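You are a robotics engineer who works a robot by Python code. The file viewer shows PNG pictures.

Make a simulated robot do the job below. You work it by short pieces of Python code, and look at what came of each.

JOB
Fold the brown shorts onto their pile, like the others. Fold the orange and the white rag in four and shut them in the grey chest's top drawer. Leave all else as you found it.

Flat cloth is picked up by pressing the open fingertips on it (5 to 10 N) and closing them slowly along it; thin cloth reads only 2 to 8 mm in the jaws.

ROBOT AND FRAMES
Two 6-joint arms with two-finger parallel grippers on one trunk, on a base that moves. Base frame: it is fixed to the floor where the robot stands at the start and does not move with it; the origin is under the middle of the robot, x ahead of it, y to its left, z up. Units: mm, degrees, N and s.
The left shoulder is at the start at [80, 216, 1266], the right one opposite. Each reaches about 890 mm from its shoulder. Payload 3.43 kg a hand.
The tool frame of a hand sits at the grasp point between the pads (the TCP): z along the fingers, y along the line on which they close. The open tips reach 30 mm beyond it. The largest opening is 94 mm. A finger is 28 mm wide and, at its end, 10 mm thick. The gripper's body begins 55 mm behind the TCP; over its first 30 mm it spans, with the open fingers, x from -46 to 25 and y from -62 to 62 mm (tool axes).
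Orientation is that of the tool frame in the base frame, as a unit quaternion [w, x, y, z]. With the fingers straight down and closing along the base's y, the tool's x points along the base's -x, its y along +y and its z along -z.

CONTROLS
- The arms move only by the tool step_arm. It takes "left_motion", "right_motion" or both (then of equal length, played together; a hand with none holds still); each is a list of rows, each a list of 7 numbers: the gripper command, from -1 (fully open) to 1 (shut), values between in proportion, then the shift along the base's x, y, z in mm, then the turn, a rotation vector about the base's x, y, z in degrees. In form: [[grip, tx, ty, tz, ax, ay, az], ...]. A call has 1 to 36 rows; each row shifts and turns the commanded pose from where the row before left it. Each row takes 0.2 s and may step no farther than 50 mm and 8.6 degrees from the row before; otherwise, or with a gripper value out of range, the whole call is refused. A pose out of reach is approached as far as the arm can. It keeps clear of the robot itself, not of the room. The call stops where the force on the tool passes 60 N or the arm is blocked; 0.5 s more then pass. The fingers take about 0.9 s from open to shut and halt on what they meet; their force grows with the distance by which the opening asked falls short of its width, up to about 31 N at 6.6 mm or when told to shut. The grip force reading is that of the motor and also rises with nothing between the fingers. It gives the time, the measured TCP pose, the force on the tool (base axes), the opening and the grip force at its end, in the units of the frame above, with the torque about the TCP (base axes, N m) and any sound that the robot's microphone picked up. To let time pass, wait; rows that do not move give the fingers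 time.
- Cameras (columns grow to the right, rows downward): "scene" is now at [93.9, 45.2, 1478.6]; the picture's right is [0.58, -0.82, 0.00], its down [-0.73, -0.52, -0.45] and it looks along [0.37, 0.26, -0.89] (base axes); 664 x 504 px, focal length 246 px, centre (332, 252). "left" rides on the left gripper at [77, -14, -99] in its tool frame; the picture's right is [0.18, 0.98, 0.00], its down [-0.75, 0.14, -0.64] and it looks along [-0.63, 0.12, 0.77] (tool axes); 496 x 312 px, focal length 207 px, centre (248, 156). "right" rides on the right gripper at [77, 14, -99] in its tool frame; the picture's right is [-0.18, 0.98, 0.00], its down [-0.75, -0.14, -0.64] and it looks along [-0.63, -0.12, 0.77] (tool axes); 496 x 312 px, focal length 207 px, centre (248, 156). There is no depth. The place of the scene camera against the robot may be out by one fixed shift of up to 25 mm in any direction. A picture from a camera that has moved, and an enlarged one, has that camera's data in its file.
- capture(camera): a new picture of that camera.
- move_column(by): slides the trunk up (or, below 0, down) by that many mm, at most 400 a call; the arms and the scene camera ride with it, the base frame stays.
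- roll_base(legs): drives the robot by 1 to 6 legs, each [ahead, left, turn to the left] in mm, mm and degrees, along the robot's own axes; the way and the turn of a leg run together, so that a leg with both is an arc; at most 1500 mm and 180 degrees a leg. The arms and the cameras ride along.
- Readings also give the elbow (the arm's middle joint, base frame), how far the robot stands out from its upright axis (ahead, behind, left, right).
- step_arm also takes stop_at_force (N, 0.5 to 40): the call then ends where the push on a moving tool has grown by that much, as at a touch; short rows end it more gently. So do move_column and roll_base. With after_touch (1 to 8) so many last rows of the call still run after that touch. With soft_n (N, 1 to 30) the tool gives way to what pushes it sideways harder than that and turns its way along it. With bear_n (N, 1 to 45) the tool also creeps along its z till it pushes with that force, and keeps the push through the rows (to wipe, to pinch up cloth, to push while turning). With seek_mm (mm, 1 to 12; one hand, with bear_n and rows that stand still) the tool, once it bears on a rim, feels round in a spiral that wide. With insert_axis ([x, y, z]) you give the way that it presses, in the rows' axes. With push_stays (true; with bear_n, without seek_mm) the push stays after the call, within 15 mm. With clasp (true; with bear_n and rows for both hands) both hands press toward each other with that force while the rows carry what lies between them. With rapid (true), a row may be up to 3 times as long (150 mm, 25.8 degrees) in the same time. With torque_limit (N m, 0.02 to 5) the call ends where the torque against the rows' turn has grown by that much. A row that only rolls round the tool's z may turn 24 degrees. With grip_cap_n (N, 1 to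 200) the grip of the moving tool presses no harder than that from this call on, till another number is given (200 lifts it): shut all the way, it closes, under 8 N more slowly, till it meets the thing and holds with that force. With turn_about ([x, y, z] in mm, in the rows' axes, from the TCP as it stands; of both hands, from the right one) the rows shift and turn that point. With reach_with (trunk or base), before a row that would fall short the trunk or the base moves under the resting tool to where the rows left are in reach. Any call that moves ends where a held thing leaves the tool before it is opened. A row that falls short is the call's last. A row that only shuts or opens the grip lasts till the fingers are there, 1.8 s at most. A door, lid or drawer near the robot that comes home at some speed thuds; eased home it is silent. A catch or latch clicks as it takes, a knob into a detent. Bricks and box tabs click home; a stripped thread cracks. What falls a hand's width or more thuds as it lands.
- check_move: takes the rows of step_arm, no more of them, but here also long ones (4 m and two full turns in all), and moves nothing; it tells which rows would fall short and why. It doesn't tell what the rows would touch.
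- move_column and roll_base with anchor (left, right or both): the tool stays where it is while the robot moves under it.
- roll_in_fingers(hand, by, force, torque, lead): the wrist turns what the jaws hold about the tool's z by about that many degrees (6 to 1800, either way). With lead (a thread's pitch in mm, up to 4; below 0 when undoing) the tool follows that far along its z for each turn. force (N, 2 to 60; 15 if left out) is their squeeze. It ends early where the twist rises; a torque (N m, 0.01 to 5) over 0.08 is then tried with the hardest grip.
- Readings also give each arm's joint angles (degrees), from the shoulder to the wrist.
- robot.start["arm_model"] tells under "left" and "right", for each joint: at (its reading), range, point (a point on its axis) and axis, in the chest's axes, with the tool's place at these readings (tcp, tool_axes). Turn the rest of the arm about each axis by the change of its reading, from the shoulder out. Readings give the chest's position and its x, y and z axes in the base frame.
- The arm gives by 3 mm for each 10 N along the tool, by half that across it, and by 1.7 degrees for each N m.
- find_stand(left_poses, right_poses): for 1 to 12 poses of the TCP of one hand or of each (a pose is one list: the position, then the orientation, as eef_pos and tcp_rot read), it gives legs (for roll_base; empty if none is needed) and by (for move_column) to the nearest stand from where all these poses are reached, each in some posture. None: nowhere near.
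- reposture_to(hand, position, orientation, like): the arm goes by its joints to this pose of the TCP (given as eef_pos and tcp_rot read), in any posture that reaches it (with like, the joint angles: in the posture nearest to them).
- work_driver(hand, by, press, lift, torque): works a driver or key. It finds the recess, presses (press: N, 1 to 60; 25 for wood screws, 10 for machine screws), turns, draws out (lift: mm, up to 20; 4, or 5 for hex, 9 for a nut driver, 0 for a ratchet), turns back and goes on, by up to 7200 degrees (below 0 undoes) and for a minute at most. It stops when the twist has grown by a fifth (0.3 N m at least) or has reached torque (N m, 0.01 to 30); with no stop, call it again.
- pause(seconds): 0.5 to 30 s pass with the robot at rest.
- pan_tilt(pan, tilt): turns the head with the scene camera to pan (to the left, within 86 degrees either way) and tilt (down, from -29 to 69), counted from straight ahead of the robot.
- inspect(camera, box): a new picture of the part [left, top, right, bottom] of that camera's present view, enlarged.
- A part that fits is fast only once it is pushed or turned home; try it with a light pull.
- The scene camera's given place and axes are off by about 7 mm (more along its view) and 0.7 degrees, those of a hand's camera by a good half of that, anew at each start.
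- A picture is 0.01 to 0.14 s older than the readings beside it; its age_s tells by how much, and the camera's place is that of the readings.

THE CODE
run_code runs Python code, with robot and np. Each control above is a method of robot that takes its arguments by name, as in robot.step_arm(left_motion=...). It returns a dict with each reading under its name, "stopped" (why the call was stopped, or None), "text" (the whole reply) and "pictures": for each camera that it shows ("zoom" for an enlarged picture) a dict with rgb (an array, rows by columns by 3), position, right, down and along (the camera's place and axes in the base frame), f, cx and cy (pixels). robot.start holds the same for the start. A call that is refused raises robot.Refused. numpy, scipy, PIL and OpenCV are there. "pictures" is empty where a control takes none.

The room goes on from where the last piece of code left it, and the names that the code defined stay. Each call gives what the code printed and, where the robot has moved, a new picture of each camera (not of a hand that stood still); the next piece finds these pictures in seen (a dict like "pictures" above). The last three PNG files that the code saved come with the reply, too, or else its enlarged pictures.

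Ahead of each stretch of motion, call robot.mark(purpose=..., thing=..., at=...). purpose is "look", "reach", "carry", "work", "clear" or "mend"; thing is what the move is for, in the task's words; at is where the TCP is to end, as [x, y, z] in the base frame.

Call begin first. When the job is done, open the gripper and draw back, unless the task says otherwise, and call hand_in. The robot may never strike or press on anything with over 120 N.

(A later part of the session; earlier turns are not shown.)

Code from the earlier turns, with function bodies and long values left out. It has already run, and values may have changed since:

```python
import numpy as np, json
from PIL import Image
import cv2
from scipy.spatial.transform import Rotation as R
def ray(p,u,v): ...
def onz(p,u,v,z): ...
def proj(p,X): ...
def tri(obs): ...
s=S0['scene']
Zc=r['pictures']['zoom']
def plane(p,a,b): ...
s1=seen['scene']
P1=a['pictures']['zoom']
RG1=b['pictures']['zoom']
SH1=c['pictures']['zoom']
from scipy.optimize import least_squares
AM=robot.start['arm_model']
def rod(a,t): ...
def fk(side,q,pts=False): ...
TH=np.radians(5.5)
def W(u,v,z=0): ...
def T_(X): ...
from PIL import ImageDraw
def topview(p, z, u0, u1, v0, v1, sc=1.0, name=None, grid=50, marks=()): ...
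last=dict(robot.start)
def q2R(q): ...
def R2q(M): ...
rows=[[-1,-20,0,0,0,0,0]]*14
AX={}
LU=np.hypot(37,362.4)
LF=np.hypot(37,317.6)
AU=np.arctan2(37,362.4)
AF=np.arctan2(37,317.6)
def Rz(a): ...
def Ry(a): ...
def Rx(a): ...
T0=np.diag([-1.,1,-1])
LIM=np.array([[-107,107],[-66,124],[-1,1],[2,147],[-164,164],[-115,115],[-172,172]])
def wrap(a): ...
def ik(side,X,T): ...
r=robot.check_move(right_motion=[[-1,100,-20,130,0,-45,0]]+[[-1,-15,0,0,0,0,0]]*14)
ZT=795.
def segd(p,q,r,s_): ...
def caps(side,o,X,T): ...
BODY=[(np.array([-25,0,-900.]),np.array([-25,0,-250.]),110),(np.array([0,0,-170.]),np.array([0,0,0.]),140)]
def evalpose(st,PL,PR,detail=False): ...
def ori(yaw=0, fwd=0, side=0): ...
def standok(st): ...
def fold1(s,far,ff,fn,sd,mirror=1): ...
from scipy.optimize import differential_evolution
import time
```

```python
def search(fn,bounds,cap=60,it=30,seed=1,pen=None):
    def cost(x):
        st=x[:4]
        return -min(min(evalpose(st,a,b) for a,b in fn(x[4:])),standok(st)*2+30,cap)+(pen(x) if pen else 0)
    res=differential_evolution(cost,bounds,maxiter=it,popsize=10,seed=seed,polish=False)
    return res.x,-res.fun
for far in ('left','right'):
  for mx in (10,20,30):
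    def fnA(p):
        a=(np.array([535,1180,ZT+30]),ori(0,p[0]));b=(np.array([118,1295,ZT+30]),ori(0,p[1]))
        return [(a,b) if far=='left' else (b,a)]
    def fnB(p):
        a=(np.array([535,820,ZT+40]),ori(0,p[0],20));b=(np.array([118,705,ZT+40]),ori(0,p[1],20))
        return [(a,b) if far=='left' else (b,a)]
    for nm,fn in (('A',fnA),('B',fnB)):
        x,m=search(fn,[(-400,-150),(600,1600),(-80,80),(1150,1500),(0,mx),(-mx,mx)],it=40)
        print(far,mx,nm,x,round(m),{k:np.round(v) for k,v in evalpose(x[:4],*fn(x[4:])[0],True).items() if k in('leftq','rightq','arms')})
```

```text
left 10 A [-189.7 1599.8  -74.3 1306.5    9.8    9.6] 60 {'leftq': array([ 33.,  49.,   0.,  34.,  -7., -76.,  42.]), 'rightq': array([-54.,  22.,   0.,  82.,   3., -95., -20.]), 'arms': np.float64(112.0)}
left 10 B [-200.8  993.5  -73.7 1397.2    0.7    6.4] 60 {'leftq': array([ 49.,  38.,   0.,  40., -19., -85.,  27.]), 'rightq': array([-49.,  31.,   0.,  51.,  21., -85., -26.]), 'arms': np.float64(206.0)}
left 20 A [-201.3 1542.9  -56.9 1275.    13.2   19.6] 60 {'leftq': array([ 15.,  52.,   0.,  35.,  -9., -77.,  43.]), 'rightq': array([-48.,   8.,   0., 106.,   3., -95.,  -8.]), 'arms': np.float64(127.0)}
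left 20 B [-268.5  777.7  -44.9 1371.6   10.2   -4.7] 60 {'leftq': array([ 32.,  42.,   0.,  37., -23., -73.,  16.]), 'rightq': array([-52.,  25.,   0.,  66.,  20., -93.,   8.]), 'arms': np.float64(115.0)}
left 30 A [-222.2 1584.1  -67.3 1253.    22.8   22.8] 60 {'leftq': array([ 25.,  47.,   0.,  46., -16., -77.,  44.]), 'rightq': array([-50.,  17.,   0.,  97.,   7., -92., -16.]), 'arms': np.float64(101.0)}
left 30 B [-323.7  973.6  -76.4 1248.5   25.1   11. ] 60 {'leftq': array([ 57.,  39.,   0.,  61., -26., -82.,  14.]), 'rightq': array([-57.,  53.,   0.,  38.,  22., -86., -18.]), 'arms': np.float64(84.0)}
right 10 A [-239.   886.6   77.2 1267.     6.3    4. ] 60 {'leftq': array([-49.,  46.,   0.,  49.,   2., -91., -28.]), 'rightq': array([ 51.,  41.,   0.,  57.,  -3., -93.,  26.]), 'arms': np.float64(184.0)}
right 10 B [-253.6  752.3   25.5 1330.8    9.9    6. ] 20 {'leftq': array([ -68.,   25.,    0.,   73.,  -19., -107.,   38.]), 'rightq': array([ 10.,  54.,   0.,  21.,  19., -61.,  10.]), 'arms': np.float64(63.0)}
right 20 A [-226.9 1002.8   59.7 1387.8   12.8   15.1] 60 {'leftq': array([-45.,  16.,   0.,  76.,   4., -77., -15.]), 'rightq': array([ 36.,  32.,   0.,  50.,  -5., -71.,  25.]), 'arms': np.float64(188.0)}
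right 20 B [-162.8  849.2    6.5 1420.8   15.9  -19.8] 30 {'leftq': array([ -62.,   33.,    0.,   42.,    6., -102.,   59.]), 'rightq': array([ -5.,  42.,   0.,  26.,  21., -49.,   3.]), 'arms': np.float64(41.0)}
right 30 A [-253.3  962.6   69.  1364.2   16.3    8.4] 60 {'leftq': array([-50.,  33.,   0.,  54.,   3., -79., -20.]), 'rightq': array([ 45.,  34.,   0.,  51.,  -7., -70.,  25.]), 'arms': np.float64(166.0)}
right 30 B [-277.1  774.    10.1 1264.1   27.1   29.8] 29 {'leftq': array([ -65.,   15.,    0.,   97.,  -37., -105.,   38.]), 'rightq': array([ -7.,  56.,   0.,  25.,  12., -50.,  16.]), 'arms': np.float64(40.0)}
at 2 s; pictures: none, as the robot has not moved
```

```python
FOOT=np.array([[280,0],[260,180],[170,305],[0,310],[-250,305],[-330,200],[-330,0]]);FOOT=np.vstack([FOOT,FOOT[-2:0:-1]*[1,-1]]).astype(float)
def footd(st,P):
    q=Rz(st[2])[:2,:2].T@(np.array(P,float)-st[:2])
    return -cv2.pointPolygonTest(FOOT.astype(np.float32).reshape(-1,1,2),(float(q[0]),float(q[1])),True)
OBST=[(-10,1755),(30,1755),(-10,1800),(120,1770),(200,1770),(-25,530),(60,530),(150,530),(-25,460),(-60,410),(-60,315),(-60,220),(-25,150),(-25,90),(-10,40)]
def standok(st):
    u,v,h,z=st;Rb=Rz(h)[:2,:2]
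    col=np.array([[90,90],[90,-90],[-130,100],[-130,-100]])@Rb.T+[u,v]
    return min(-20-col[:,0].max()-40,min(footd(np.array(st),p) for p in OBST)-25)
far='left'
for mx in (0,10,20):
    def fnA(p):
        a=(np.array([535,1180,ZT+30]),ori(0,p[0]));b=(np.array([118,1295,ZT+30]),ori(0,p[1]))
        a2=(np.array([535,1160,ZT+100]),ori(0,p[0]+10));b2=(np.array([118,1160,ZT+170]),ori(0,p[1]+10))
        return [(a,b),(a2,b2)]
    x,m=search(fnA,[(-400,-150),(600,1600),(-80,80),(1150,1500),(0,mx+.1),(-mx,mx+.1)],it=40)
    print(far,mx,x,round(m),standok(x[:4]),{k:np.round(v) for k,v in evalpose(x[:4],*fnA(x[4:])[0],True).items()})
far='right'
for mx in (10,20,30):
    def fnB(p):
        a=(np.array([535,820,ZT+40]),ori(0,p[0],p[2]));b=(np.array([118,705,ZT+40]),ori(0,p[1],p[2]))
        return [(b,a)]
    x,m=search(fnB,[(-400,-150),(600,1600),(-80,80),(1150,1500),(0,mx+.1),(-mx,mx+.1),(0,1)],it=40)
    print(far,mx,x,round(m),standok(x[:4]),{k:np.round(v) for k,v in evalpose(x[:4],*fnB(x[4:])[0],True).items()})
```

```text
left 0 [-183.7 1408.4  -56.8 1406.4    0.     0.1] 25 -0.923937342381862 {'leftlim': np.float64(25.0), 'leftq': array([ 27.,  46.,   0.,  22.,  -0., -68.,  30.]), 'leftbody': np.float64(297.0), 'lefttable': np.float64(185.0), 'rightlim': np.float64(74.0), 'rightq': array([-66.,  14.,   0.,  76.,  -0., -90.,   9.]), 'rightbody': np.float64(25.0), 'righttable': np.float64(185.0), 'arms': np.float64(128.0)}
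left 10 [-192.7 1423.5  -50.7 1380.5    9.6    9.8] 39 6.0549258592695026 {'leftlim': np.float64(57.0), 'leftq': array([ 17.,  43.,   0.,  33.,  -6., -68.,  36.]), 'leftbody': np.float64(269.0), 'lefttable': np.float64(182.0), 'rightlim': np.float64(83.0), 'rightq': array([-61.,   7.,   0.,  90.,  -2., -87.,  10.]), 'rightbody': np.float64(39.0), 'righttable': np.float64(175.0), 'arms': np.float64(107.0)}
left 20 [-202.7 1455.4  -46.3 1341.3   17.1   20.1] 52 12.93621554793372 {'leftlim': np.float64(54.0), 'leftq': array([  8.,  47.,   0.,  32., -11., -66.,  42.]), 'leftbody': np.float64(262.0), 'lefttable': np.float64(176.0), 'rightlim': np.float64(94.0), 'rightq': array([-54.,  -0.,   0., 104.,  -3., -84.,   7.]), 'rightbody': np.float64(54.0), 'righttable': np.float64(129.0), 'arms': np.float64(123.0)}
right 10 [-159.   926.7   -0.1 1352.     6.1   -9.7    0.6] 38 8.913397330467845 {'leftlim': np.float64(38.0), 'leftq': array([ -62.,   23.,    0.,   74.,    8., -102.,   64.]), 'leftbody': np.float64(39.0), 'lefttable': np.float64(183.0), 'rightlim': np.float64(39.0), 'rightq': array([-10.,  50.,   0.,  27.,  -1., -71.,  10.]), 'rightbody': np.float64(223.0), 'righttable': np.float64(194.0), 'arms': np.float64(40.0)}
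right 20 [-167.2  942.9   -7.1 1367.8   19.9    0.8    0.9] 36 6.69495645265593 {'leftlim': np.float64(53.0), 'leftq': array([-61.,  20.,   0.,  77.,  -1., -97.,  68.]), 'leftbody': np.float64(39.0), 'lefttable': np.float64(190.0), 'rightlim': np.float64(36.0), 'rightq': array([-17.,  48.,   0.,  26.,  -3., -54.,  11.]), 'rightbody': np.float64(199.0), 'righttable': np.float64(183.0), 'arms': np.float64(37.0)}
right 30 [-173.9  867.8    7.9 1401.3   14.5  -17.2    0.2] 39 12.331504891566013 {'leftlim': np.float64(51.0), 'leftq': array([-60.,  23.,   0.,  64.,  13., -98.,  53.]), 'leftbody': np.float64(45.0), 'lefttable': np.float64(186.0), 'rightlim': np.float64(41.0), 'rightq': array([ -8.,  44.,   0.,  28.,  -4., -58.,  18.]), 'rightbody': np.float64(216.0), 'righttable': np.float64(188.0), 'arms': np.float64(39.0)}
at 2 s; pictures: none, as the robot has not moved
```

```python
def upd(r):
    global last
    for k,v in r.items():
        if k not in('pictures','text'): last[k]=v
    return r
def stance():
    c=T_(last['chest position']);ax=np.array(last['chest axes'])[0]
    return np.array([c[0],c[1],np.degrees(np.arctan2(ax[1],ax[0])-TH),c[2]])
def leg(a,b):
    d=Rz(a[2])[:2,:2].T@(np.array(b[:2],float)-np.array(a[:2],float));th=np.radians(b[2]-a[2])
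    if abs(th)>1e-4:
        Vm=np.array([[np.sin(th),-(1-np.cos(th))],[1-np.cos(th),np.sin(th)]])/th;d=np.linalg.solve(Vm,d)
    return [float(d[0]),float(d[1]),float(b[2]-a[2])]
def drive(*goals,**kw):
    a=stance();legs=[]
    for g in goals: legs.append(leg(a,g));a=g
    r=upd(robot.roll_base(legs=legs,**kw));print('legs',np.round(legs),'stopped',r['stopped'],'stance',stance(),r['robot x, y, heading'],r['chest position'],r['stands out']);return r
robot.mark(purpose='reach',thing='the brown shorts',at=list(W(118,1295,900)))
r=upd(robot.move_column(by=120))
r=upd(robot.pan_tilt(pan=0,tilt=52))
print(stance())
r=drive((-440,900,0))
print(r['text'])
```

```text
[-442.    38.6   -5.5 1385.6]
legs [[-39. 861.   6.]] stopped None stance [-433.4  891.7   -0.8 1385.6] [-69.8, 843.1, 4.9] [-72.9, 850.1, 1385.6] [370.0, 340.0, 410.0, 310.0]
time_s: 10.9
left_eef_pos: [196.3, 1223.3, 860.1]
left_tcp_rot: [0.001, -0.039, 0.999, 0.001]
left_ft_force: [-0.2, 1.3, 0.3]
left_moment: [-0.19, -0.1, -0.04]
left_gripper_width: 94.0
left_finger_force: 0.0
left_joint angles: [31.6, -15.4, 0.0, 119.1, -0.1, -103.5, -31.7]
left_elbow: [-60.0, 1034.0, 1027.0]
right_eef_pos: [242.3, 895.9, 915.3]
right_tcp_rot: [0.0, -0.041, 0.999, -0.001]
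right_ft_force: [0.1, -1.7, 0.2]
right_moment: [0.13, 0.07, -0.02]
right_gripper_width: 94.0
right_finger_force: 0.1
right_joint angles: [-44.8, -0.9, 0.0, 115.4, 0.0, -114.5, 44.8]
right_elbow: [44.0, 664.0, 1023.0]
trunk travel left (down, up): [-717.0, 123.0]
robot x, y, heading: [-69.8, 843.1, 4.9]
stands out: [370.0, 340.0, 410.0, 310.0]
chest position: [-72.9, 850.1, 1385.6]
chest axes: [[0.9967, 0.0811, -0.0004], [-0.0811, 0.9967, -0.0011], [0.0003, 0.0012, 1.0]]
head pan, tilt: [-0.1, 52.1]
at 11 s; pictures: scene, right, left
```

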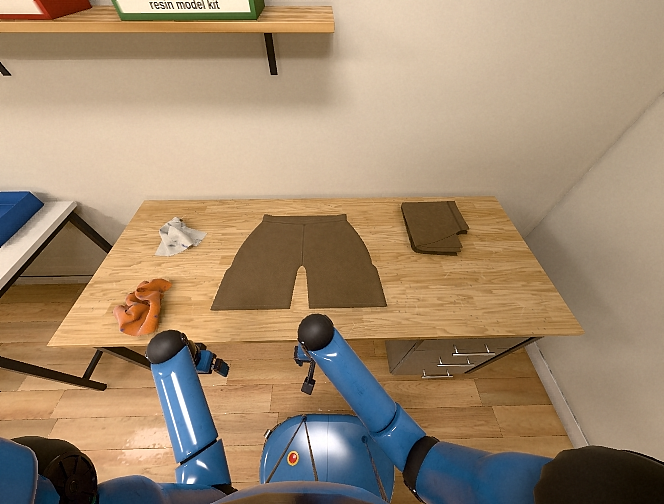

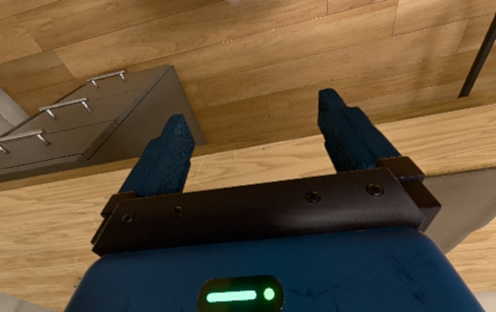

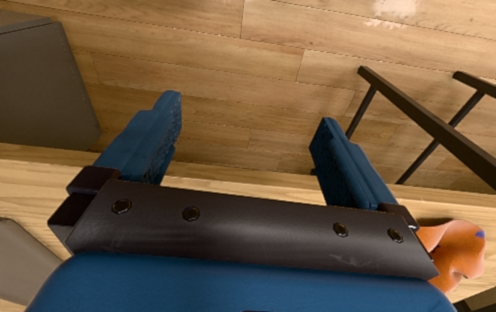

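```python
s2=seen['scene'];L2=seen['left'];R2=seen['right']
def zoom(cam,box): return robot.inspect(camera=cam,box=[float(b) for b in box])['pictures']['zoom']
SH2=zoom('scene',[200,185,400,335]);P2=zoom('scene',[385,185,495,270]);RG2=zoom('scene',[40,185,240,350]);TR2=zoom('scene',[380,250,590,400])
Image.fromarray(SH2['rgb']).save('a.png');Image.fromarray(P2['rgb']).save('b.png');Image.fromarray(RG2['rgb']).save('c.png')
print({k:v for k,v in SH2.items() if k!='rgb'})
```

```text
{'position': array([  52.2,  860.4, 1614.8]), 'right': array([ 0.1, -1. ,  0. ]), 'down': array([-0.8, -0.1, -0.6]), 'along': array([ 0.6,  0. , -0.8]), 'f': 815.9, 'cx': 438.2, 'cy': 225.4, 'age_s': 0.048}
at 11 s; pictures: a.png, b.png, c.png
```

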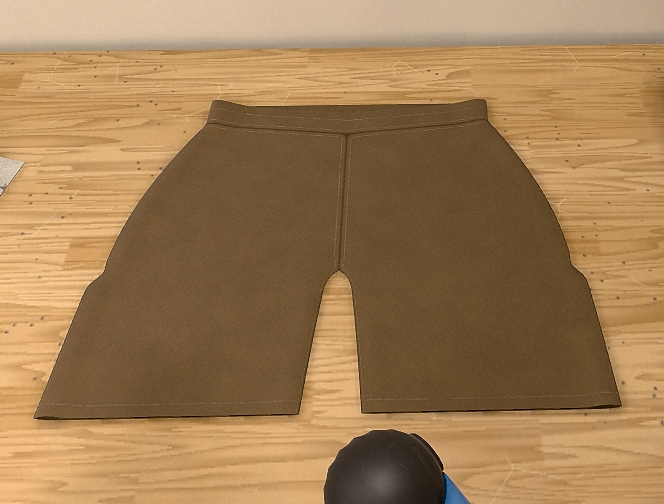

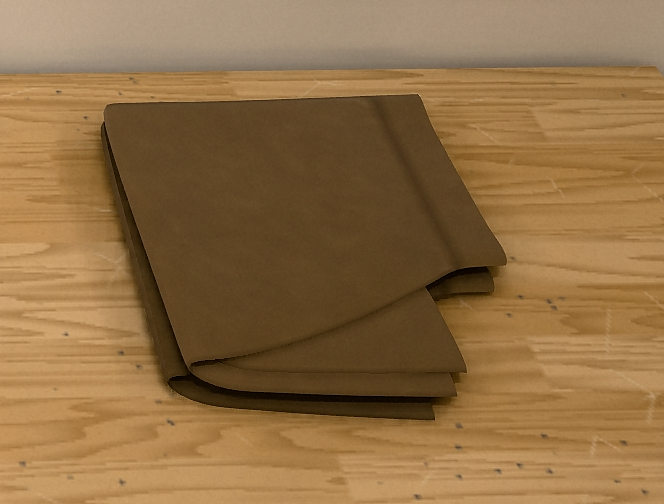

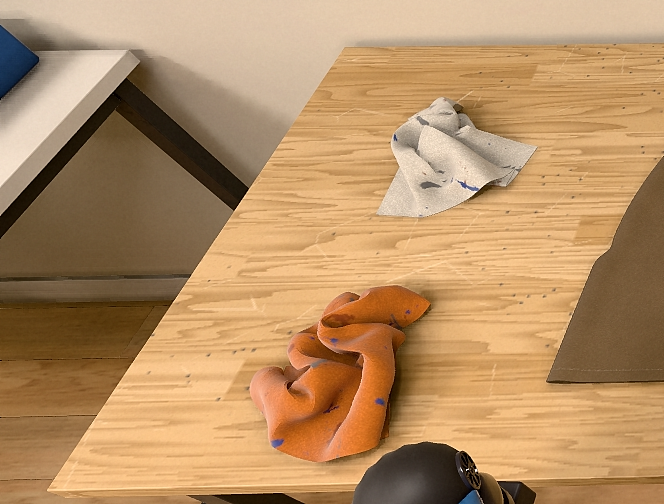

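```python
def rect(p,z,u0,u1,v0,v1,sc):
    g=np.array(topview(p,z,u0,u1,v0,v1,sc,grid=0).convert('L')).astype(np.float32)
    valid=cv2.erode((g>3).astype(np.uint8),np.ones((9,9),np.uint8))
    return cv2.GaussianBlur(g,(0,0),1.0)-cv2.GaussianBlur(g,(0,0),6),valid
def match(pa,pb,z=795,sc=0.5,box=(-20,680,20,1810),hw=22,sr=18,thr=0.55,step=24):
    u0,u1,v0,v1=box;A,va=rect(pa,z,*box,sc);B,vb=rect(pb,z,*box,sc);out=[]
    for y in range(hw+sr,A.shape[0]-hw-sr,step):
        for x in range(hw+sr,A.shape[1]-hw-sr,step):
            if not va[y-hw:y+hw,x-hw:x+hw].all() or not vb[y-hw:y+hw,x-hw:x+hw].all(): continue
            u=u1-y/sc;v=v1-x/sc
            if (u>250 and 200<v<610) or v>1400 and u<620 or (600<v<1400 and 20<u<620): continue
            c=cv2.matchTemplate(B[y-hw-sr:y+hw+sr,x-hw-sr:x+hw+sr],A[y-hw:y+hw,x-hw:x+hw],cv2.TM_CCOEFF_NORMED)
            j,i=np.unravel_index(c.argmax(),c.shape)
            if c.max()<thr or min(i,j)==0 or max(i,j)==2*sr: continue
            dx=.5*(c[j,i-1]-c[j,i+1])/(c[j,i-1]-2*c[j,i]+c[j,i+1]);dy=.5*(c[j-1,i]-c[j+1,i])/(c[j-1,i]-2*c[j,i]+c[j+1,i])
            out.append((pa,proj(pa,W(u,v,z)),pb,proj(pb,W(u-(j-sr+dy)/sc,v-(i-sr+dx)/sc,z)),0.))
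    return out
M=[]
for a,b in ((s,s2),(s1,s2),(s,TR2),(P1,s2),(P1,P2),(s,s1),(Zc,TR2),(s,P2)):
    m=match(a,b);print(len(m));M+=m
# hand-picked corners of the shorts and of the table (3rd entry: height over the table)
def sh1px(x,y): return proj(SH1,W(700-y/1.1,1400-x/1.1,797))
for (x,y),q in (((100,689),(35,417)),((417,690),(299,413)),((491,688),(361,412)),((454,486),(339,270)),((452,237),(346,134)),((223,155),(213,100))):
    M+=[(SH1,sh1px(x,y),SH2,np.array(q,float),7.)]*3
M+=[(RG1,np.array([543,115.]),RG2,np.array([345,47.]),0.)]*2+[(RG1,np.array([532,273.]),RG2,np.array([537,146.]),3.),(RG1,np.array([345,211.]),RG2,np.array([377,213.]),3.)]
def corr(p,x):
    B=np.array([p['right'],p['down'],p['along']]).T;B2=B@R.from_rotvec(np.radians(x[:3])).as_matrix()
    q=dict(p);q['right'],q['down'],q['along']=B2.T;q['position']=np.array(p['position'])+B@x[3:6];return q
def res(x):
    o=[]
    for pa,a,pb,b,h in M: o+=list((onz(corr(pa,x),*a,x[6]+h)-onz(corr(pb,x),*b,x[6]+h))[:2]/1.5)
    return np.array(o+list(x[:3]/0.7)+list(x[3:6]/10))
f=least_squares(res,[0,0,0,0,0,0,795],loss='soft_l1');np.set_printoptions(precision=2)
print(f.x,np.median(abs(res(f.x)))*1.5,np.median(abs(res(np.array([0,0,0,0,0,0,795.]))))*1.5)
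print(np.sqrt(np.diag(np.linalg.inv(f.jac.T@f.jac))))
CS=f.x[:6].copy();np.set_printoptions(precision=1)
```

```text
56
33
42
1
0
33
1
4
[ -0.1   -0.38  -0.85   5.29  -8.17  -3.52 796.21] 0.15128919978226918 11.099885552965986
[0.02 0.06 0.04 1.78 2.8  2.24 4.37]
at 11 s; pictures: none, as the robot has not moved
```

```python
def cs(p): return corr(p,CS)
ZT=796.
c1=onz(cs(RG2),47,490,ZT);c2=onz(cs(RG2),345,47,ZT);c3=onz(cs(P2),657,66,ZT);c4=onz(cs(s2),584.5,333,ZT)
print([T_(c) for c in (c1,c2,c3,c4)])
d=c1-c4;TH=np.arctan2(-d[0],d[1]);print(np.degrees(TH))
U=np.array([np.cos(TH),np.sin(TH),0]);V=np.array([-np.sin(TH),np.cos(TH),0]);O=np.array([c4[0],c4[1],0])
print([T_(c) for c in (c1,c2,c3,c4)],stance())
for n,a,b in (('pile far fold',(283,71),(107,104)),('far waist',(641,328),(418,94)),('near waist',(479,409),(507,264)),('hem1',(281,359),(467,372)),('hem2',(247,358),(456,396)),('hem3',(212,352),(434,419)),('waist low',(443,417),(494,292)),('near fold',(68,143),(190,363))):
    X,e=tri([(cs(P1),*a),(cs(P2),*b)]);print(n,T_(X),e)
for n,a,b in (('hemL',(55,103),(35,417)),('waistL',(400,95),(213,100)),('crotch',(293,212),(339,270))):
    X,e=tri([(cs(SH1),*a),(cs(SH2),*b)]);print(n,T_(X),e)
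print('leg',T_(onz(L2,361,70,0)),T_(onz(cs(s2),87,378,0)),'chest corner',T_(onz(R2,171,65,0)),T_(onz(L2,57,18,0)))
topview(cs(SH2),ZT+7,0,700,620,1380,1.2,'a.png');topview(cs(P2),ZT+35,250,700,180,600,2,'b.png');Image.fromarray(TR2['rgb']).save('c.png')
```

```text
[array([ -52. , 1813.5,  796. ]), array([ 665.2, 1830.3,  796. ]), array([708.7,  34.3, 796. ]), array([ -8.3,  20.1, 796. ])]
6.897005944427049
[array([   0. , 1793.9,  796. ]), array([ 717.4, 1793.3,  796. ]), array([717.1,  -3.3, 796. ]), array([  0.,   0., 796.])] [-403.8  881.7   -2.2 1385.6]
pile far fold [643.3 503.  825.4] [array([-0.4,  0.2]), array([ 0.1, -0.5])]
far waist [654.6 239.2 821.2] [array([ 0.4, -0.1]), array([-0. ,  0.3])]
near waist [462.7 235.  820.2] [array([ 0.1, -0. ]), array([0.1, 0. ])]
hem1 [361.  300.8 818.6] [array([ 0.1, -0. ]), array([0.1, 0. ])]
hem2 [345.7 310.6 810. ] [array([ 0.7, -0.3]), array([-0.1,  0.7])]
hem3 [335.4 324.5 797.3] [array([ 0.3, -0.1]), array([0. , 0.3])]
waist low [450.9 241.2 802.1] [array([0., 0.]), array([ 0.1, -0.1])]
near fold [369.2 497.9 820.3] [array([ 2.2, -1.1]), array([-0.4,  2.9])]
hemL [ 109.  1289.6  805.3] [array([ 0.3, -0.2]), array([-0.1,  0.5])]
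waistL [ 585.4 1166.8  813.7] [array([ 0.2, -0.2]), array([-0. ,  0.2])]
crotch [296.3 974.4 803. ] [array([-0.6,  0.3]), array([ 0.1, -0.6])]
leg [  57.1 1755.8    0. ] [  66.  2313.8   -0. ] chest corner [ 45.8 488.3   0. ] [ 40.7 493.2   0. ]
at 11 s; pictures: a.png, b.png, c.png
```

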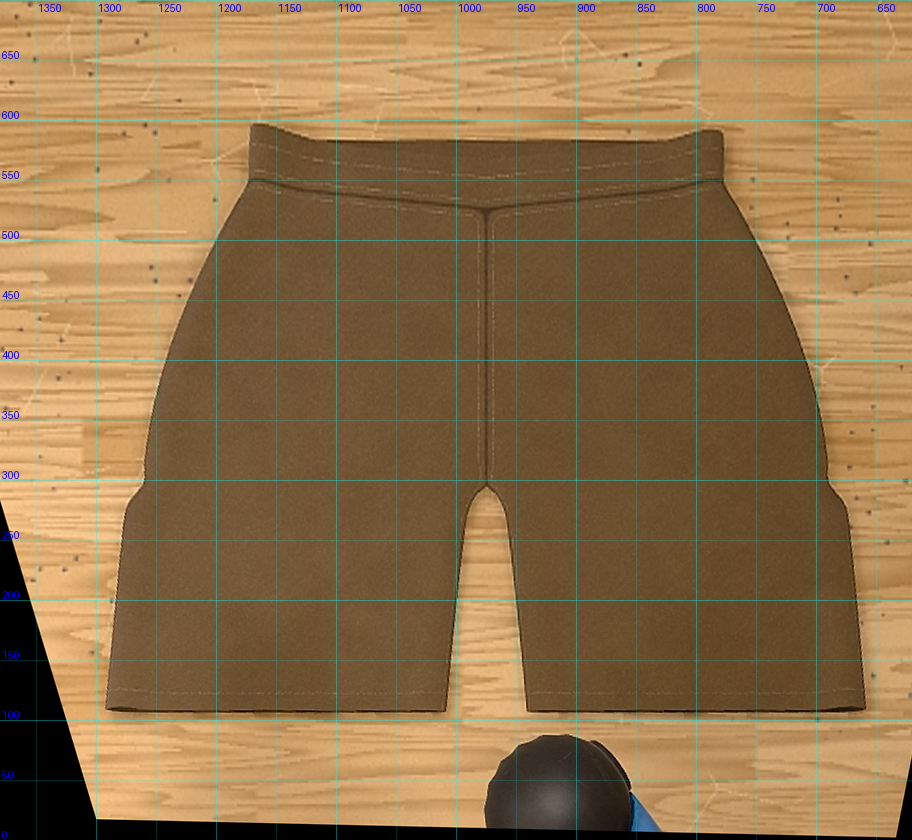

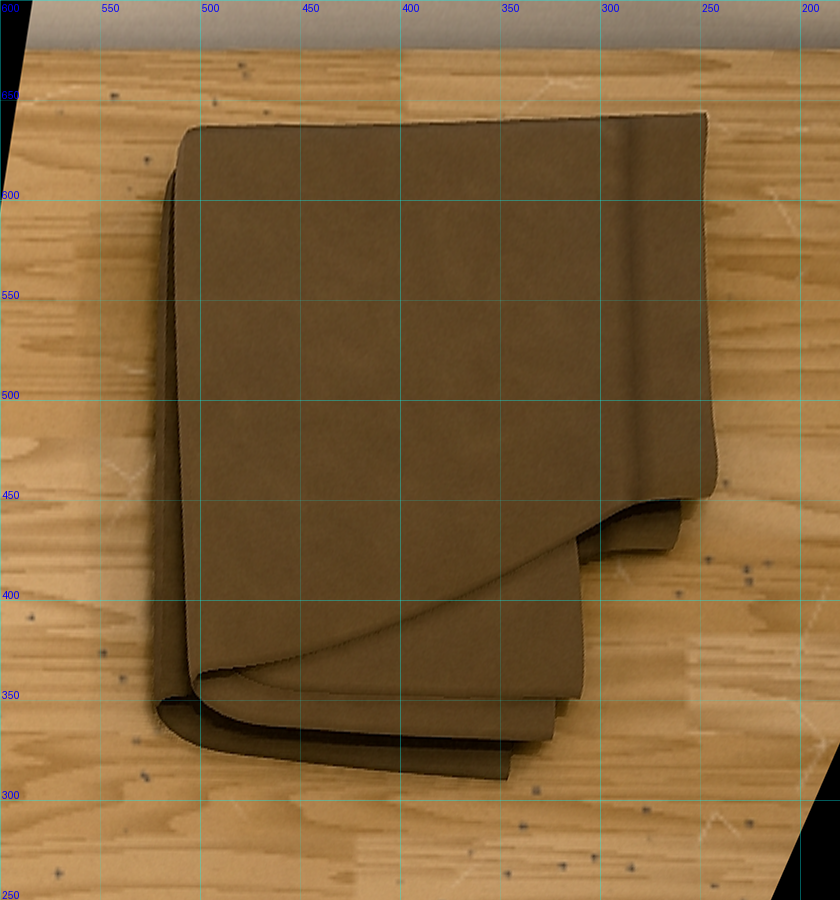

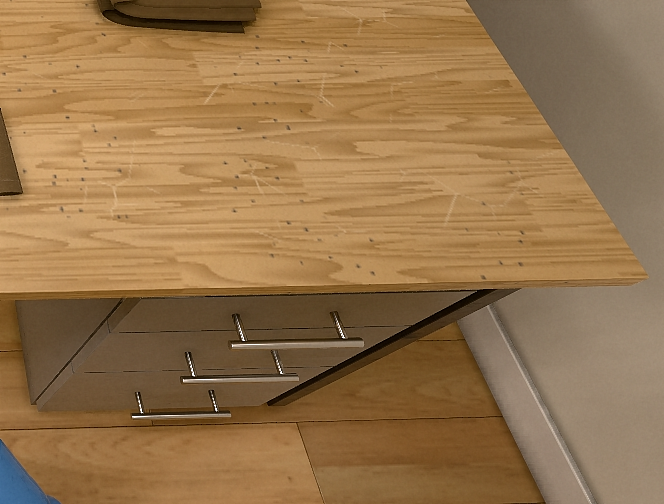

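```python
TM2=zoom('scene',[290,270,450,370])
box=(-30,230,550,1130)
a=topview(cs(TM2),ZT,*box,1.6);b=topview(R2,ZT,*box,1.6)
I=Image.new('RGB',(a.width,a.height*2));I.paste(a,(0,0));I.paste(b,(0,a.height));I.save('a.png')
box=(-30,230,950,1650)
a=topview(cs(s2),ZT,*box,1.4);b=topview(L2,ZT,*box,1.4)
I=Image.new('RGB',(a.width,a.height*2));I.paste(a,(0,0));I.paste(b,(0,a.height));I.save('b.png')
zz=zoom('scene',[185,335,245,390]);p=cs(zz);I=Image.fromarray(zz['rgb']);d=ImageDraw.Draw(I)
X=np.array(last['left_eef_pos']);T=q2R(last['left_tcp_rot'])
for sx in(-14,14):
  for sy in(-57,-47,47,57):
    x,y=proj(p,X+T@[sx,sy,30]);d.ellipse([x-3,y-3,x+3,y+3],outline='red')
I.save('c.png')
OBST=[(35,1735),(80,1735),(35,1780),(150,1750),(250,1750),(25,495),(100,495),(180,495),(25,430),(-10,385),(-10,295),(-10,205),(25,130),(25,85),(35,40)]
def standok(st):
    u,v,h,z=st;Rb=Rz(h)[:2,:2]
    col=np.array([[90,90],[90,-90],[-130,100],[-130,-100]])@Rb.T+[u,v]
    return min(-col[:,0].max()-40,min(footd(np.array(st),p) for p in OBST)-25)
for mx in (10,20,25):
    def fnA(p):
        a=(np.array([560,1145,ZT+35]),ori(0,p[0]));b=(np.array([135,1262,ZT+35]),ori(0,p[1]))
        a2=(np.array([560,1110,ZT+110]),ori(0,p[0]+10));b2=(np.array([135,1120,ZT+170]),ori(0,p[1]+10))
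        return [(a,b),(a2,b2)]
    x,m=search(fnA,[(-400,-150),(1100,1600),(-80,0),(1150,1500),(0,mx+.1),(-mx,mx+.1)],it=40)
    print(mx,x,round(m),standok(x[:4]),{k:np.round(v) for k,v in evalpose(x[:4],*fnA(x[4:])[0],True).items()})
```

```text
10 [-177.1 1408.3  -54.1 1385.7   10.     8.5] 39 11.475831188314203 {'leftlim': np.float64(39.0), 'leftq': array([ 20.,  46.,   0.,  27.,  -6., -65.,  36.]), 'leftbody': np.float64(285.0), 'lefttable': np.float64(187.0), 'rightlim': np.float64(80.0), 'rightq': array([-60.,   9.,   0.,  88.,  -1., -88.,   6.]), 'rightbody': np.float64(40.0), 'righttable': np.float64(182.0), 'arms': np.float64(120.0)}
20 [-179.6 1414.7  -45.7 1349.6   17.4   19.6] 52 12.321217297512561 {'leftlim': np.float64(52.0), 'leftq': array([  8.,  47.,   0.,  31., -12., -65.,  42.]), 'leftbody': np.float64(262.0), 'lefttable': np.float64(181.0), 'rightlim': np.float64(93.0), 'rightq': array([-55.,  -1.,   0., 104.,  -3., -84.,   9.]), 'rightbody': np.float64(52.0), 'righttable': np.float64(136.0), 'arms': np.float64(126.0)}
25 [-185.1 1454.8  -49.1 1329.8   22.4   24.7] 59 16.130499392977065 {'leftlim': np.float64(59.0), 'leftq': array([  8.,  47.,   0.,  34., -16., -64.,  46.]), 'leftbody': np.float64(263.0), 'lefttable': np.float64(175.0), 'rightlim': np.float64(102.0), 'rightq': array([-51.,  -1.,   0., 107.,  -1., -81.,   1.]), 'rightbody': np.float64(60.0), 'righttable': np.float64(116.0), 'arms': np.float64(133.0)}
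at 11 s; pictures: a.png, b.png, c.png
```

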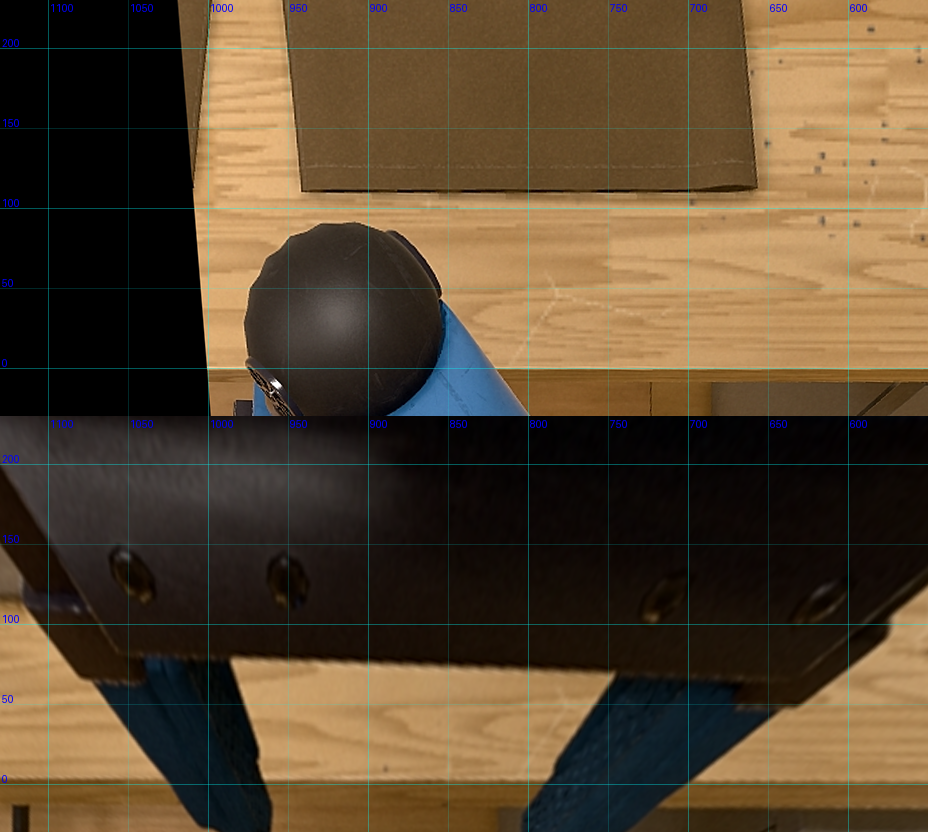

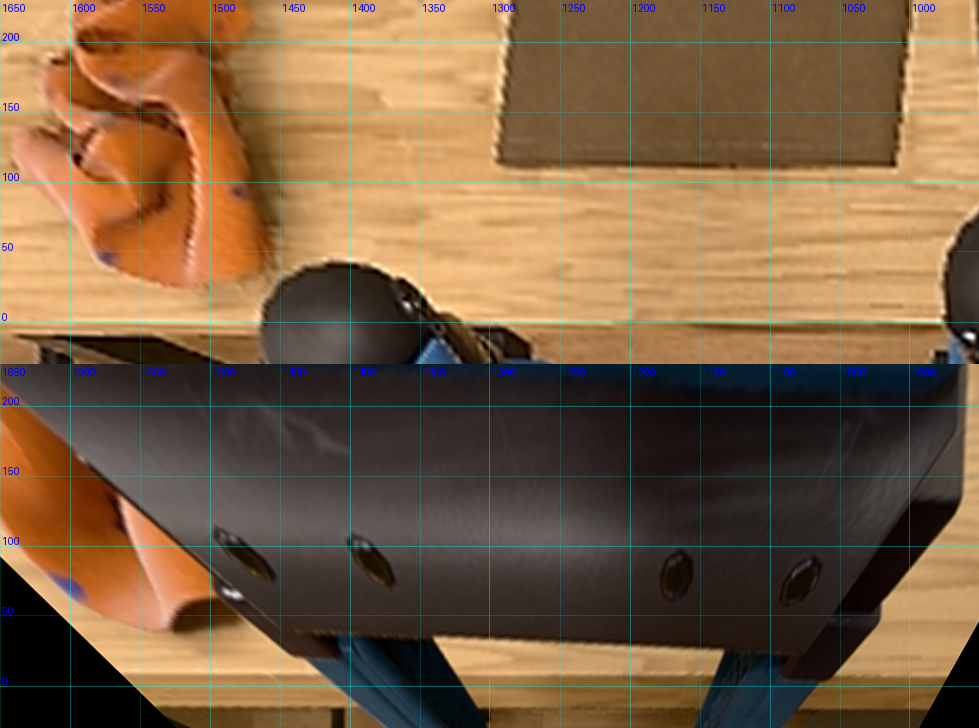

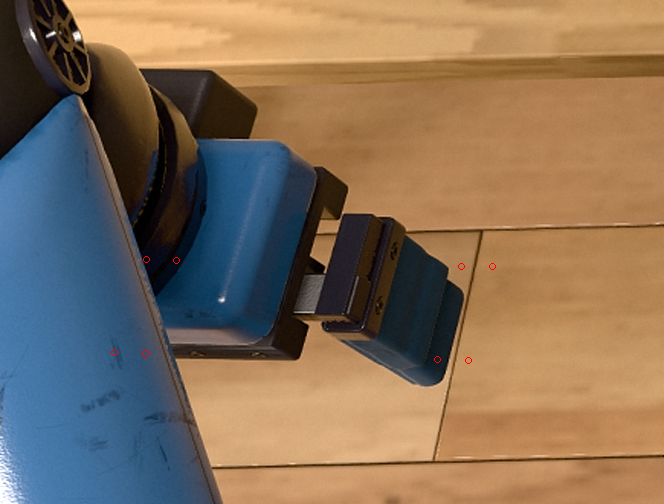

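```python
CB=np.array([4.,-7,0])
def cs(p):
    q=corr(p,CS);h=p.get('head',None)
    if h is None: h=np.degrees(TH)+stance()[2]
    q['position']=q['position']+Rz(h)@CB;return q
for p in (s,s1,Zc,P1,RG1,SH1): p['head']=0.
for p in (s2,SH2,P2,RG2,TR2,TM2): p['head']=np.degrees(TH)+stance()[2]
VC=968
def plan1(x,far):
    A=np.r_[x[0:3],x[6]];B=np.r_[x[3:6],x[6]];o=(lambda a,b:(a,b)) if far=='left' else (lambda a,b:(b,a))
    pk=o((np.array([562,1130,ZT+33]),ori(0,x[7])),(np.array([137,1246,ZT+33]),ori(0,x[8])))
    ap=o((np.array([555,VC+x[9],ZT+30+110]),ori(0,x[10],x[11])),(np.array([145,VC+x[9]*1.75,ZT+30+170]),ori(0,x[12],x[13])))
    rl=o((np.array([562,803,ZT+45]),ori(0,x[14],25)),(np.array([137,687,ZT+45]),ori(0,x[15],25)))
    return [(A,pk),(A,ap),((A+B)/2,ap),(B,ap),(B,rl)]
for far,bd in (('left',[(-400,-150),(1200,1500),(-80,-20),(-400,-150),(700,1200),(-80,0)]),('right',[(-400,-150),(700,1200),(0,80),(-400,-150),(600,1100),(-20,70)])):
    def cost(x):
        P=plan1(x,far);ms=[evalpose(st,*p) for st,p in P]+[standok(P[i][0])*2+30 for i in (0,2,3)]
        return -min(min(ms),60)-0.05*np.mean(np.minimum(ms,60))
    res=differential_evolution(cost,bd+[(1200,1500),(0,20),(0,20),(-80,80),(0,35),(-30,30),(0,35),(-30,30),(0,30),(0,30)],maxiter=70,popsize=5,seed=2,polish=False,recombination=.9,mutation=(.4,.8))
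    print(far,res.x,-res.fun,[round(evalpose(st,*p)) for st,p in plan1(res.x,far)])
```

```text
left [-178.5 1437.1  -55.1 -162.8 1156.7  -76.1 1336.7   11.6   14.9  -40.7   33.8  -29.7   34.9    6.8   20.9   25.2] 54.71656530191057 [52, 52, 52, 53, 63]
right [-213.8 1062.    17.  -268.3  925.6   14.3 1249.3   12.7   17.3   28.6   26.7   17.9   32.2  -30.    16.1   14.2] 17.604747018320527 [29, 20, 19, 19, 16]
at 11 s; pictures: none, as the robot has not moved
```

```python
def chest2w(x): return np.array(last['chest position'])+np.array(last['chest axes']).T@np.array(x,float)
A_=np.array(last['chest axes']).T
import re
for x in (40,-40,-120):
  for z in (-620,-700,-780):
    d=chest2w([x,400,z])-np.array(last['left_eef_pos']);st=A_@[0,-12,0]
    r=robot.check_move(left_motion=[[-1,*d,0,0,0]]+[[-1,*st,0,0,0]]*30)
    m=re.search(r'\(row (\d+): ([^;]*); short by ([\d.]+)',r['text'])
    print(x,z,(400-12*(int(m[1])-1)+float(m[3]),m[2]) if m else r['text'])
```

```text
40 -620 (670.0, "the arm would meet the robot's body")
40 -700 (705.0, "the arm would meet the robot's body")
40 -780 (754.0, "the arm would meet the robot's body")
-40 -620 (744.0, "the arm would meet the robot's body")
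-40 -700 (774.0, "the arm would meet the robot's body")
-40 -780 (815.0, "the arm would meet the robot's body")
-120 -620 (822.0, "the arm would meet the robot's body")
-120 -700 (847.0, "the arm would meet the robot's body")
-120 -780 (882.0, "the arm would meet the robot's body")
at 11 s; pictures: scene
```

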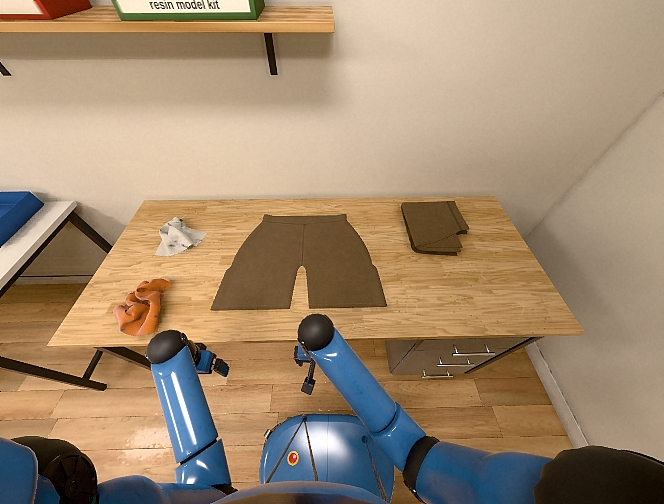

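```python
for x in (120,60,0,-60):
  for z in (-800,-860):
    p1=chest2w([298,350,-780]);d=p1-np.array(last['left_eef_pos']);d2=chest2w([x,340,z])-p1;st=A_@[0,-10,0]
    r=robot.check_move(left_motion=[[-1,*d,0,0,0],[-1,*d2,0,0,0]]+[[-1,*st,0,0,0]]*30)
    m=re.search(r'\(row (\d+): ([^;]*); short by ([\d.]+)',r['text'])
    print(x,z,(m[1],340-10*(int(m[1])-2)+float(m[3]),m[2],m[3]) if m else r['text'])
zz=zoom('scene',[230,390,430,504])
p=cs(s2)
for z in (100,250,400): print(z,[Rz(-(np.degrees(TH)+stance()[2]))@(onz(p,u,v,z)-[*last['chest position'][:2],0]) for u,v in [(260,480),(270,432),(325,413),(385,432),(394,480)]])
```

```text
120 -800 ('2', 424.0, "the arm would meet the robot's body", '84.0')
120 -860 ('8', 291.0, "the arm would meet the robot's body", '11.0')
60 -800 ('2', 486.0, "the arm would meet the robot's body", '146.0')
60 -860 ('7', 296.0, "the arm would meet the robot's body", '6.0')
0 -800 ('2', 549.0, "the arm would meet the robot's body", '209.0')
0 -860 ('2', 518.0, "the arm would meet the robot's body", '178.0')
-60 -800 ('2', 609.0, "the arm would meet the robot's body", '269.0')
-60 -860 ('2', 589.0, "the arm would meet the robot's body", '249.0')
100 [array([ -4.6, 306.3, 100. ]), array([172.1, 290.6, 100. ]), array([255.8,  18.5, 100. ]), array([ 180.6, -284.2,  100. ]), array([   4.1, -304.5,  100. ])]
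250 [array([  9. , 274.9, 250. ]), array([168.3, 260.8, 250. ]), array([243.8,  15.5, 250. ]), array([ 176. , -257.4,  250. ]), array([  16.9, -275.7,  250. ])]
400 [array([ 22.7, 243.5, 400. ]), array([164.5, 231. , 400. ]), array([231.8,  12.5, 400. ]), array([ 171.4, -230.6,  400. ]), array([  29.6, -246.9,  400. ])]
at 11 s; pictures: scene, 054_zoom.png
```

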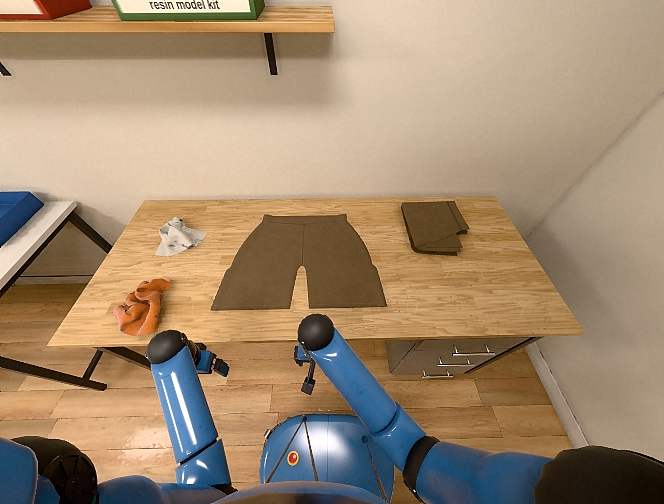

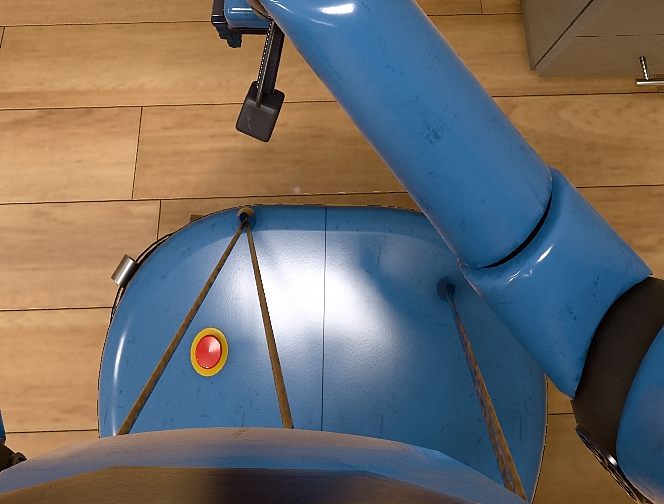

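```python
def cur(side):
    Rt=Rz(np.degrees(TH));return T_(last[side+'_eef_pos']),Rt.T@q2R(last[side+'_tcp_rot'])
def rows_from(start,poses,grips):
    Rt=Rz(np.degrees(TH));X0,T0_=start;out=[]
    for (X,T),g in zip(poses,grips):
        out.append([float(g),*map(float,Rt@(np.array(X,float)-X0)),*map(float,Rt@np.degrees(R.from_matrix(T@T0_.T).as_rotvec()))]);X0,T0_=np.array(X,float),T
    return out
def c2t(X,T):
    st=stance();Rb=Rz(st[2]);return np.array([st[0],st[1],st[3]])+Rb@np.array(X,float),Rb@T
def frame(z,xhint):
    z=np.array(z,float);z/=np.linalg.norm(z);x=np.array(xhint,float);x-=z*(x@z);x/=np.linalg.norm(x);return np.array([x,np.cross(z,x),z]).T
def probe(tip0,step,zdir,xh,n=28):
    T=frame(zdir,xh);X=np.array(tip0,float)-30*T[:,2]
    P=[c2t([330,300,-560],T0),c2t([260,230,-600],T),c2t(X,T)]+[c2t(X+np.array(step)*i,T) for i in range(1,n)]
    r=robot.check_move(left_motion=rows_from(cur('left'),P,[1]*len(P)))
    m=re.search(r'\(row (\d+): ([^;]*); short by ([\d.]+)',r['text'])
    if not m: return 'free'
    i=int(m[1])-3;return i,np.array(tip0)+np.array(step)*(i-float(m[3])/np.linalg.norm(step)),m[2]
for y in (0,50,100,140):
    print('front',y,probe([220,y,-610],[-8,0,0],[-.7,-.4,-.6],[0,0,1]))
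for x in (60,20,-20,-60):
    print('side',x,probe([x,220,-610],[0,-8,0],[-.85,-.25,-.45],[0,0,1]))
```

```text
front 0 (-1, array([ 287.,    0., -610.]), 'joint 5 at its end (1 is at the shoulder)')
front 50 (-1, array([ 287.,   50., -610.]), 'joint 5 at its end (1 is at the shoulder)')
front 100 (-1, array([ 287.,  100., -610.]), 'joint 5 at its end (1 is at the shoulder)')
front 140 (-1, array([ 287.,  140., -610.]), 'joint 5 at its end (1 is at the shoulder)')
side 60 (-1, array([  60.,  296., -610.]), 'joint 5 at its end (1 is at the shoulder)')
side 20 (-1, array([  20.,  296., -610.]), 'joint 5 at its end (1 is at the shoulder)')
side -20 (-1, array([ -20.,  296., -610.]), 'joint 5 at its end (1 is at the shoulder)')
side -60 (-1, array([ -60.,  296., -610.]), 'joint 5 at its end (1 is at the shoulder)')
at 11 s; pictures: scene
```

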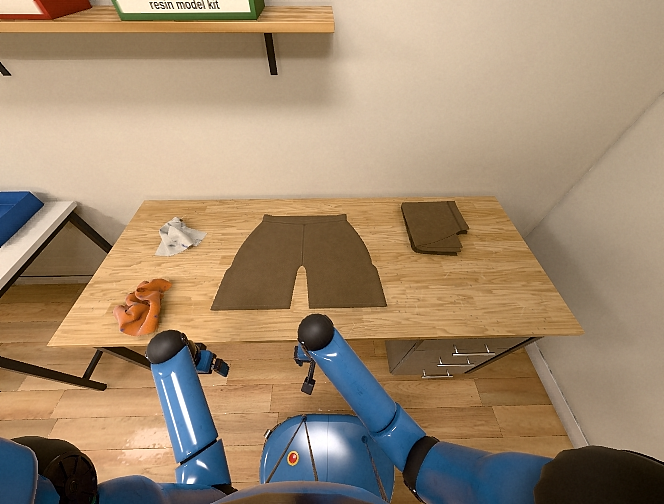

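```python
def probe2(bear,z=-709):
    T=Rz(bear)@T0;dirv=np.array([np.cos(np.radians(bear)),np.sin(np.radians(bear)),0])
    P=[c2t([330,300,z],T0),c2t(dirv*330+[0,0,z],T)]+[c2t(dirv*(330-8*i)+[0,0,z],T) for i in range(1,30)]
    r=robot.check_move(left_motion=rows_from(cur('left'),P,[1]*len(P)))
    m=re.search(r'\(row (\d+): ([^;]*); short by ([\d.]+)',r['text'])
    i=int(m[1])-2;rr=330-8*i+float(m[3]);o=ik('left',dirv*rr+[0,0,z],T)
    return i,'camera back at r=',rr-95,m[2],o[0][3] if o else None
for z in (-709,-800):
  for b in (0,15,30,40,50,60): print(z,b,probe2(b,z))
```

```text
-709 0 (0, 'camera back at r=', 355.0, 'the arm would meet the other arm', array([ 220.5,  133.7, -325.9]))
-709 15 (0, 'camera back at r=', 270.0, 'the arm would meet the other arm', array([  89.8,  211.2, -364.1]))
-709 30 (16, 'camera back at r=', 112.0, "the arm would meet the robot's body", array([  -3.5,  309.7, -341.9]))
-709 40 (15, 'camera back at r=', 124.0, "the arm would meet the robot's body", array([ -36.7,  314.9, -330.5]))
-709 50 (12, 'camera back at r=', 143.0, "the arm would meet the robot's body", array([ -83.2,  289.9, -317.2]))
-709 60 (0, 'camera back at r=', 317.0, "the arm would meet the robot's body", array([  18.5,  146.8, -352.4]))
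-800 0 (0, 'camera back at r=', 268.0, 'the arm would meet the other arm', None)
-800 15 (17, 'camera back at r=', 103.0, "the arm would meet the robot's body", array([  67.5,  233.9, -363.6]))
-800 30 (16, 'camera back at r=', 112.0, "the arm would meet the robot's body", array([  36.6,  264.4, -358.4]))
-800 40 (15, 'camera back at r=', 124.0, "the arm would meet the robot's body", array([   9.3,  275.7, -352.3]))
-800 50 (12, 'camera back at r=', 143.0, "the arm would meet the robot's body", array([ -27.9,  264.7, -344.5]))
-800 60 (0, 'camera back at r=', 270.0, "the arm would meet the robot's body", array([  29.6,  166.4, -357.4]))
at 11 s; pictures: scene
```

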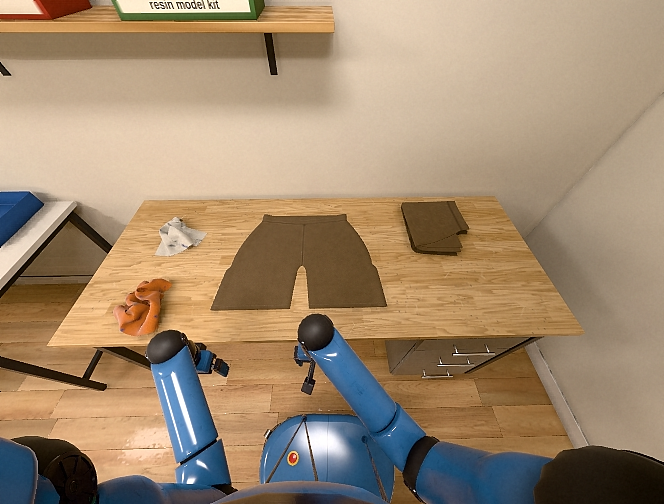

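```python
BOX=[(np.array([-130,-120,-1000.]),np.array([88,120,-230.])),(np.array([-130,-125,-230.]),np.array([135,125,100.]))]
tt=np.linspace(0,1,6)[:,None]
def boxd(a,b):
    P=a+(b-a)*tt;return min(np.linalg.norm(np.maximum(np.maximum(lo-P,P-hi),0),axis=1).min() for lo,hi in BOX)
def evalpose(st,PL,PR,detail=False):
    Rb=Rz(st[2]);c=np.array([st[0],st[1],st[3]]);C={};m={};qq={}
    for side,P in (('left',PL),('right',PR)):
        if P is None: continue
        X=Rb.T@(np.array(P[0],float)-c);T=Rb.T@P[1];o=ik(side,X,T)
        if not o:
            sh=np.array([79.9,215.6 if side=='left' else -215.6,0]);m[side+'reach']=-40-abs(np.linalg.norm(X-205*T[:,2]-sh)-680);continue
        o=o[0];m[side+'lim']=o[1]*3;C[side]=caps(side,o,X,T);qq[side+'q']=o[0]
        m[side+'body']=min(min(boxd(a,b)-r for a,b,r in C[side][1:]),(boxd(o[3],o[3])-60)*2+10)
        m[side+'table']=min(o[3][2]+st[3]-55-ZT,o[4][2]+st[3]-50-ZT)
    if len(C)==2: m['arms']=min(segd(a,b,p,q)-r-r2 for a,b,r in C['left'] for p,q,r2 in C['right'])
    return {**m,**qq} if detail else min(m.values())
def standok(st):
    u,v,h,z=st;Rb=Rz(h)[:2,:2]
    col=np.array([[88,125],[88,-125],[-140,125],[-140,-125]])@Rb.T+[u,v]
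    return min(-col[:,0].max()-35,min(footd(np.array(st),p) for p in OBST)-25)
far='left'
def cost(x):
    P=plan1(x,far);ms=[evalpose(st,*p) for st,p in P]+[standok(P[i][0])*3+30 for i in (0,2,3)]
    return -min(min(ms),45)-0.05*np.mean(np.minimum(ms,60))+0.1*(x[7]+x[8])+0.01*abs(x[1]-x[4])
for seed in (1,2):
  res=differential_evolution(cost,[(-300,-150),(1300,1500),(-80,-20),(-300,-150),(800,1200),(-80,0),(1250,1450),(0,22),(0,22),(-80,80),(0,35),(-30,30),(0,35),(-30,30),(0,30),(0,30)],maxiter=70,popsize=5,seed=seed,polish=False,recombination=.9,mutation=(.4,.8))
  print(far,res.x,-res.fun,[round(evalpose(st,*p)) for st,p in plan1(res.x,far)],standok(plan1(res.x,far)[0][0]),standok(plan1(res.x,far)[3][0]))
```

```text
left [-214.  1469.8  -65.1 -249.4 1085.4  -69.5 1314.    13.6    1.8  -38.5   33.8  -29.9   33.8   28.3   29.7   14.8] 41.0699836365618 [44, 44, 51, 49, 51] 5.191152619760398 66.4726201648204
left [-228.2 1471.7  -65.  -254.6 1079.5  -64.7 1284.    13.7    7.4  -23.4   34.9  -27.5   34.9   29.6   29.6   13.2] 41.45646914819746 [45, 55, 45, 45, 55] 17.259578866993323 68.96483779002739
at 11 s; pictures: none, as the robot has not moved
```

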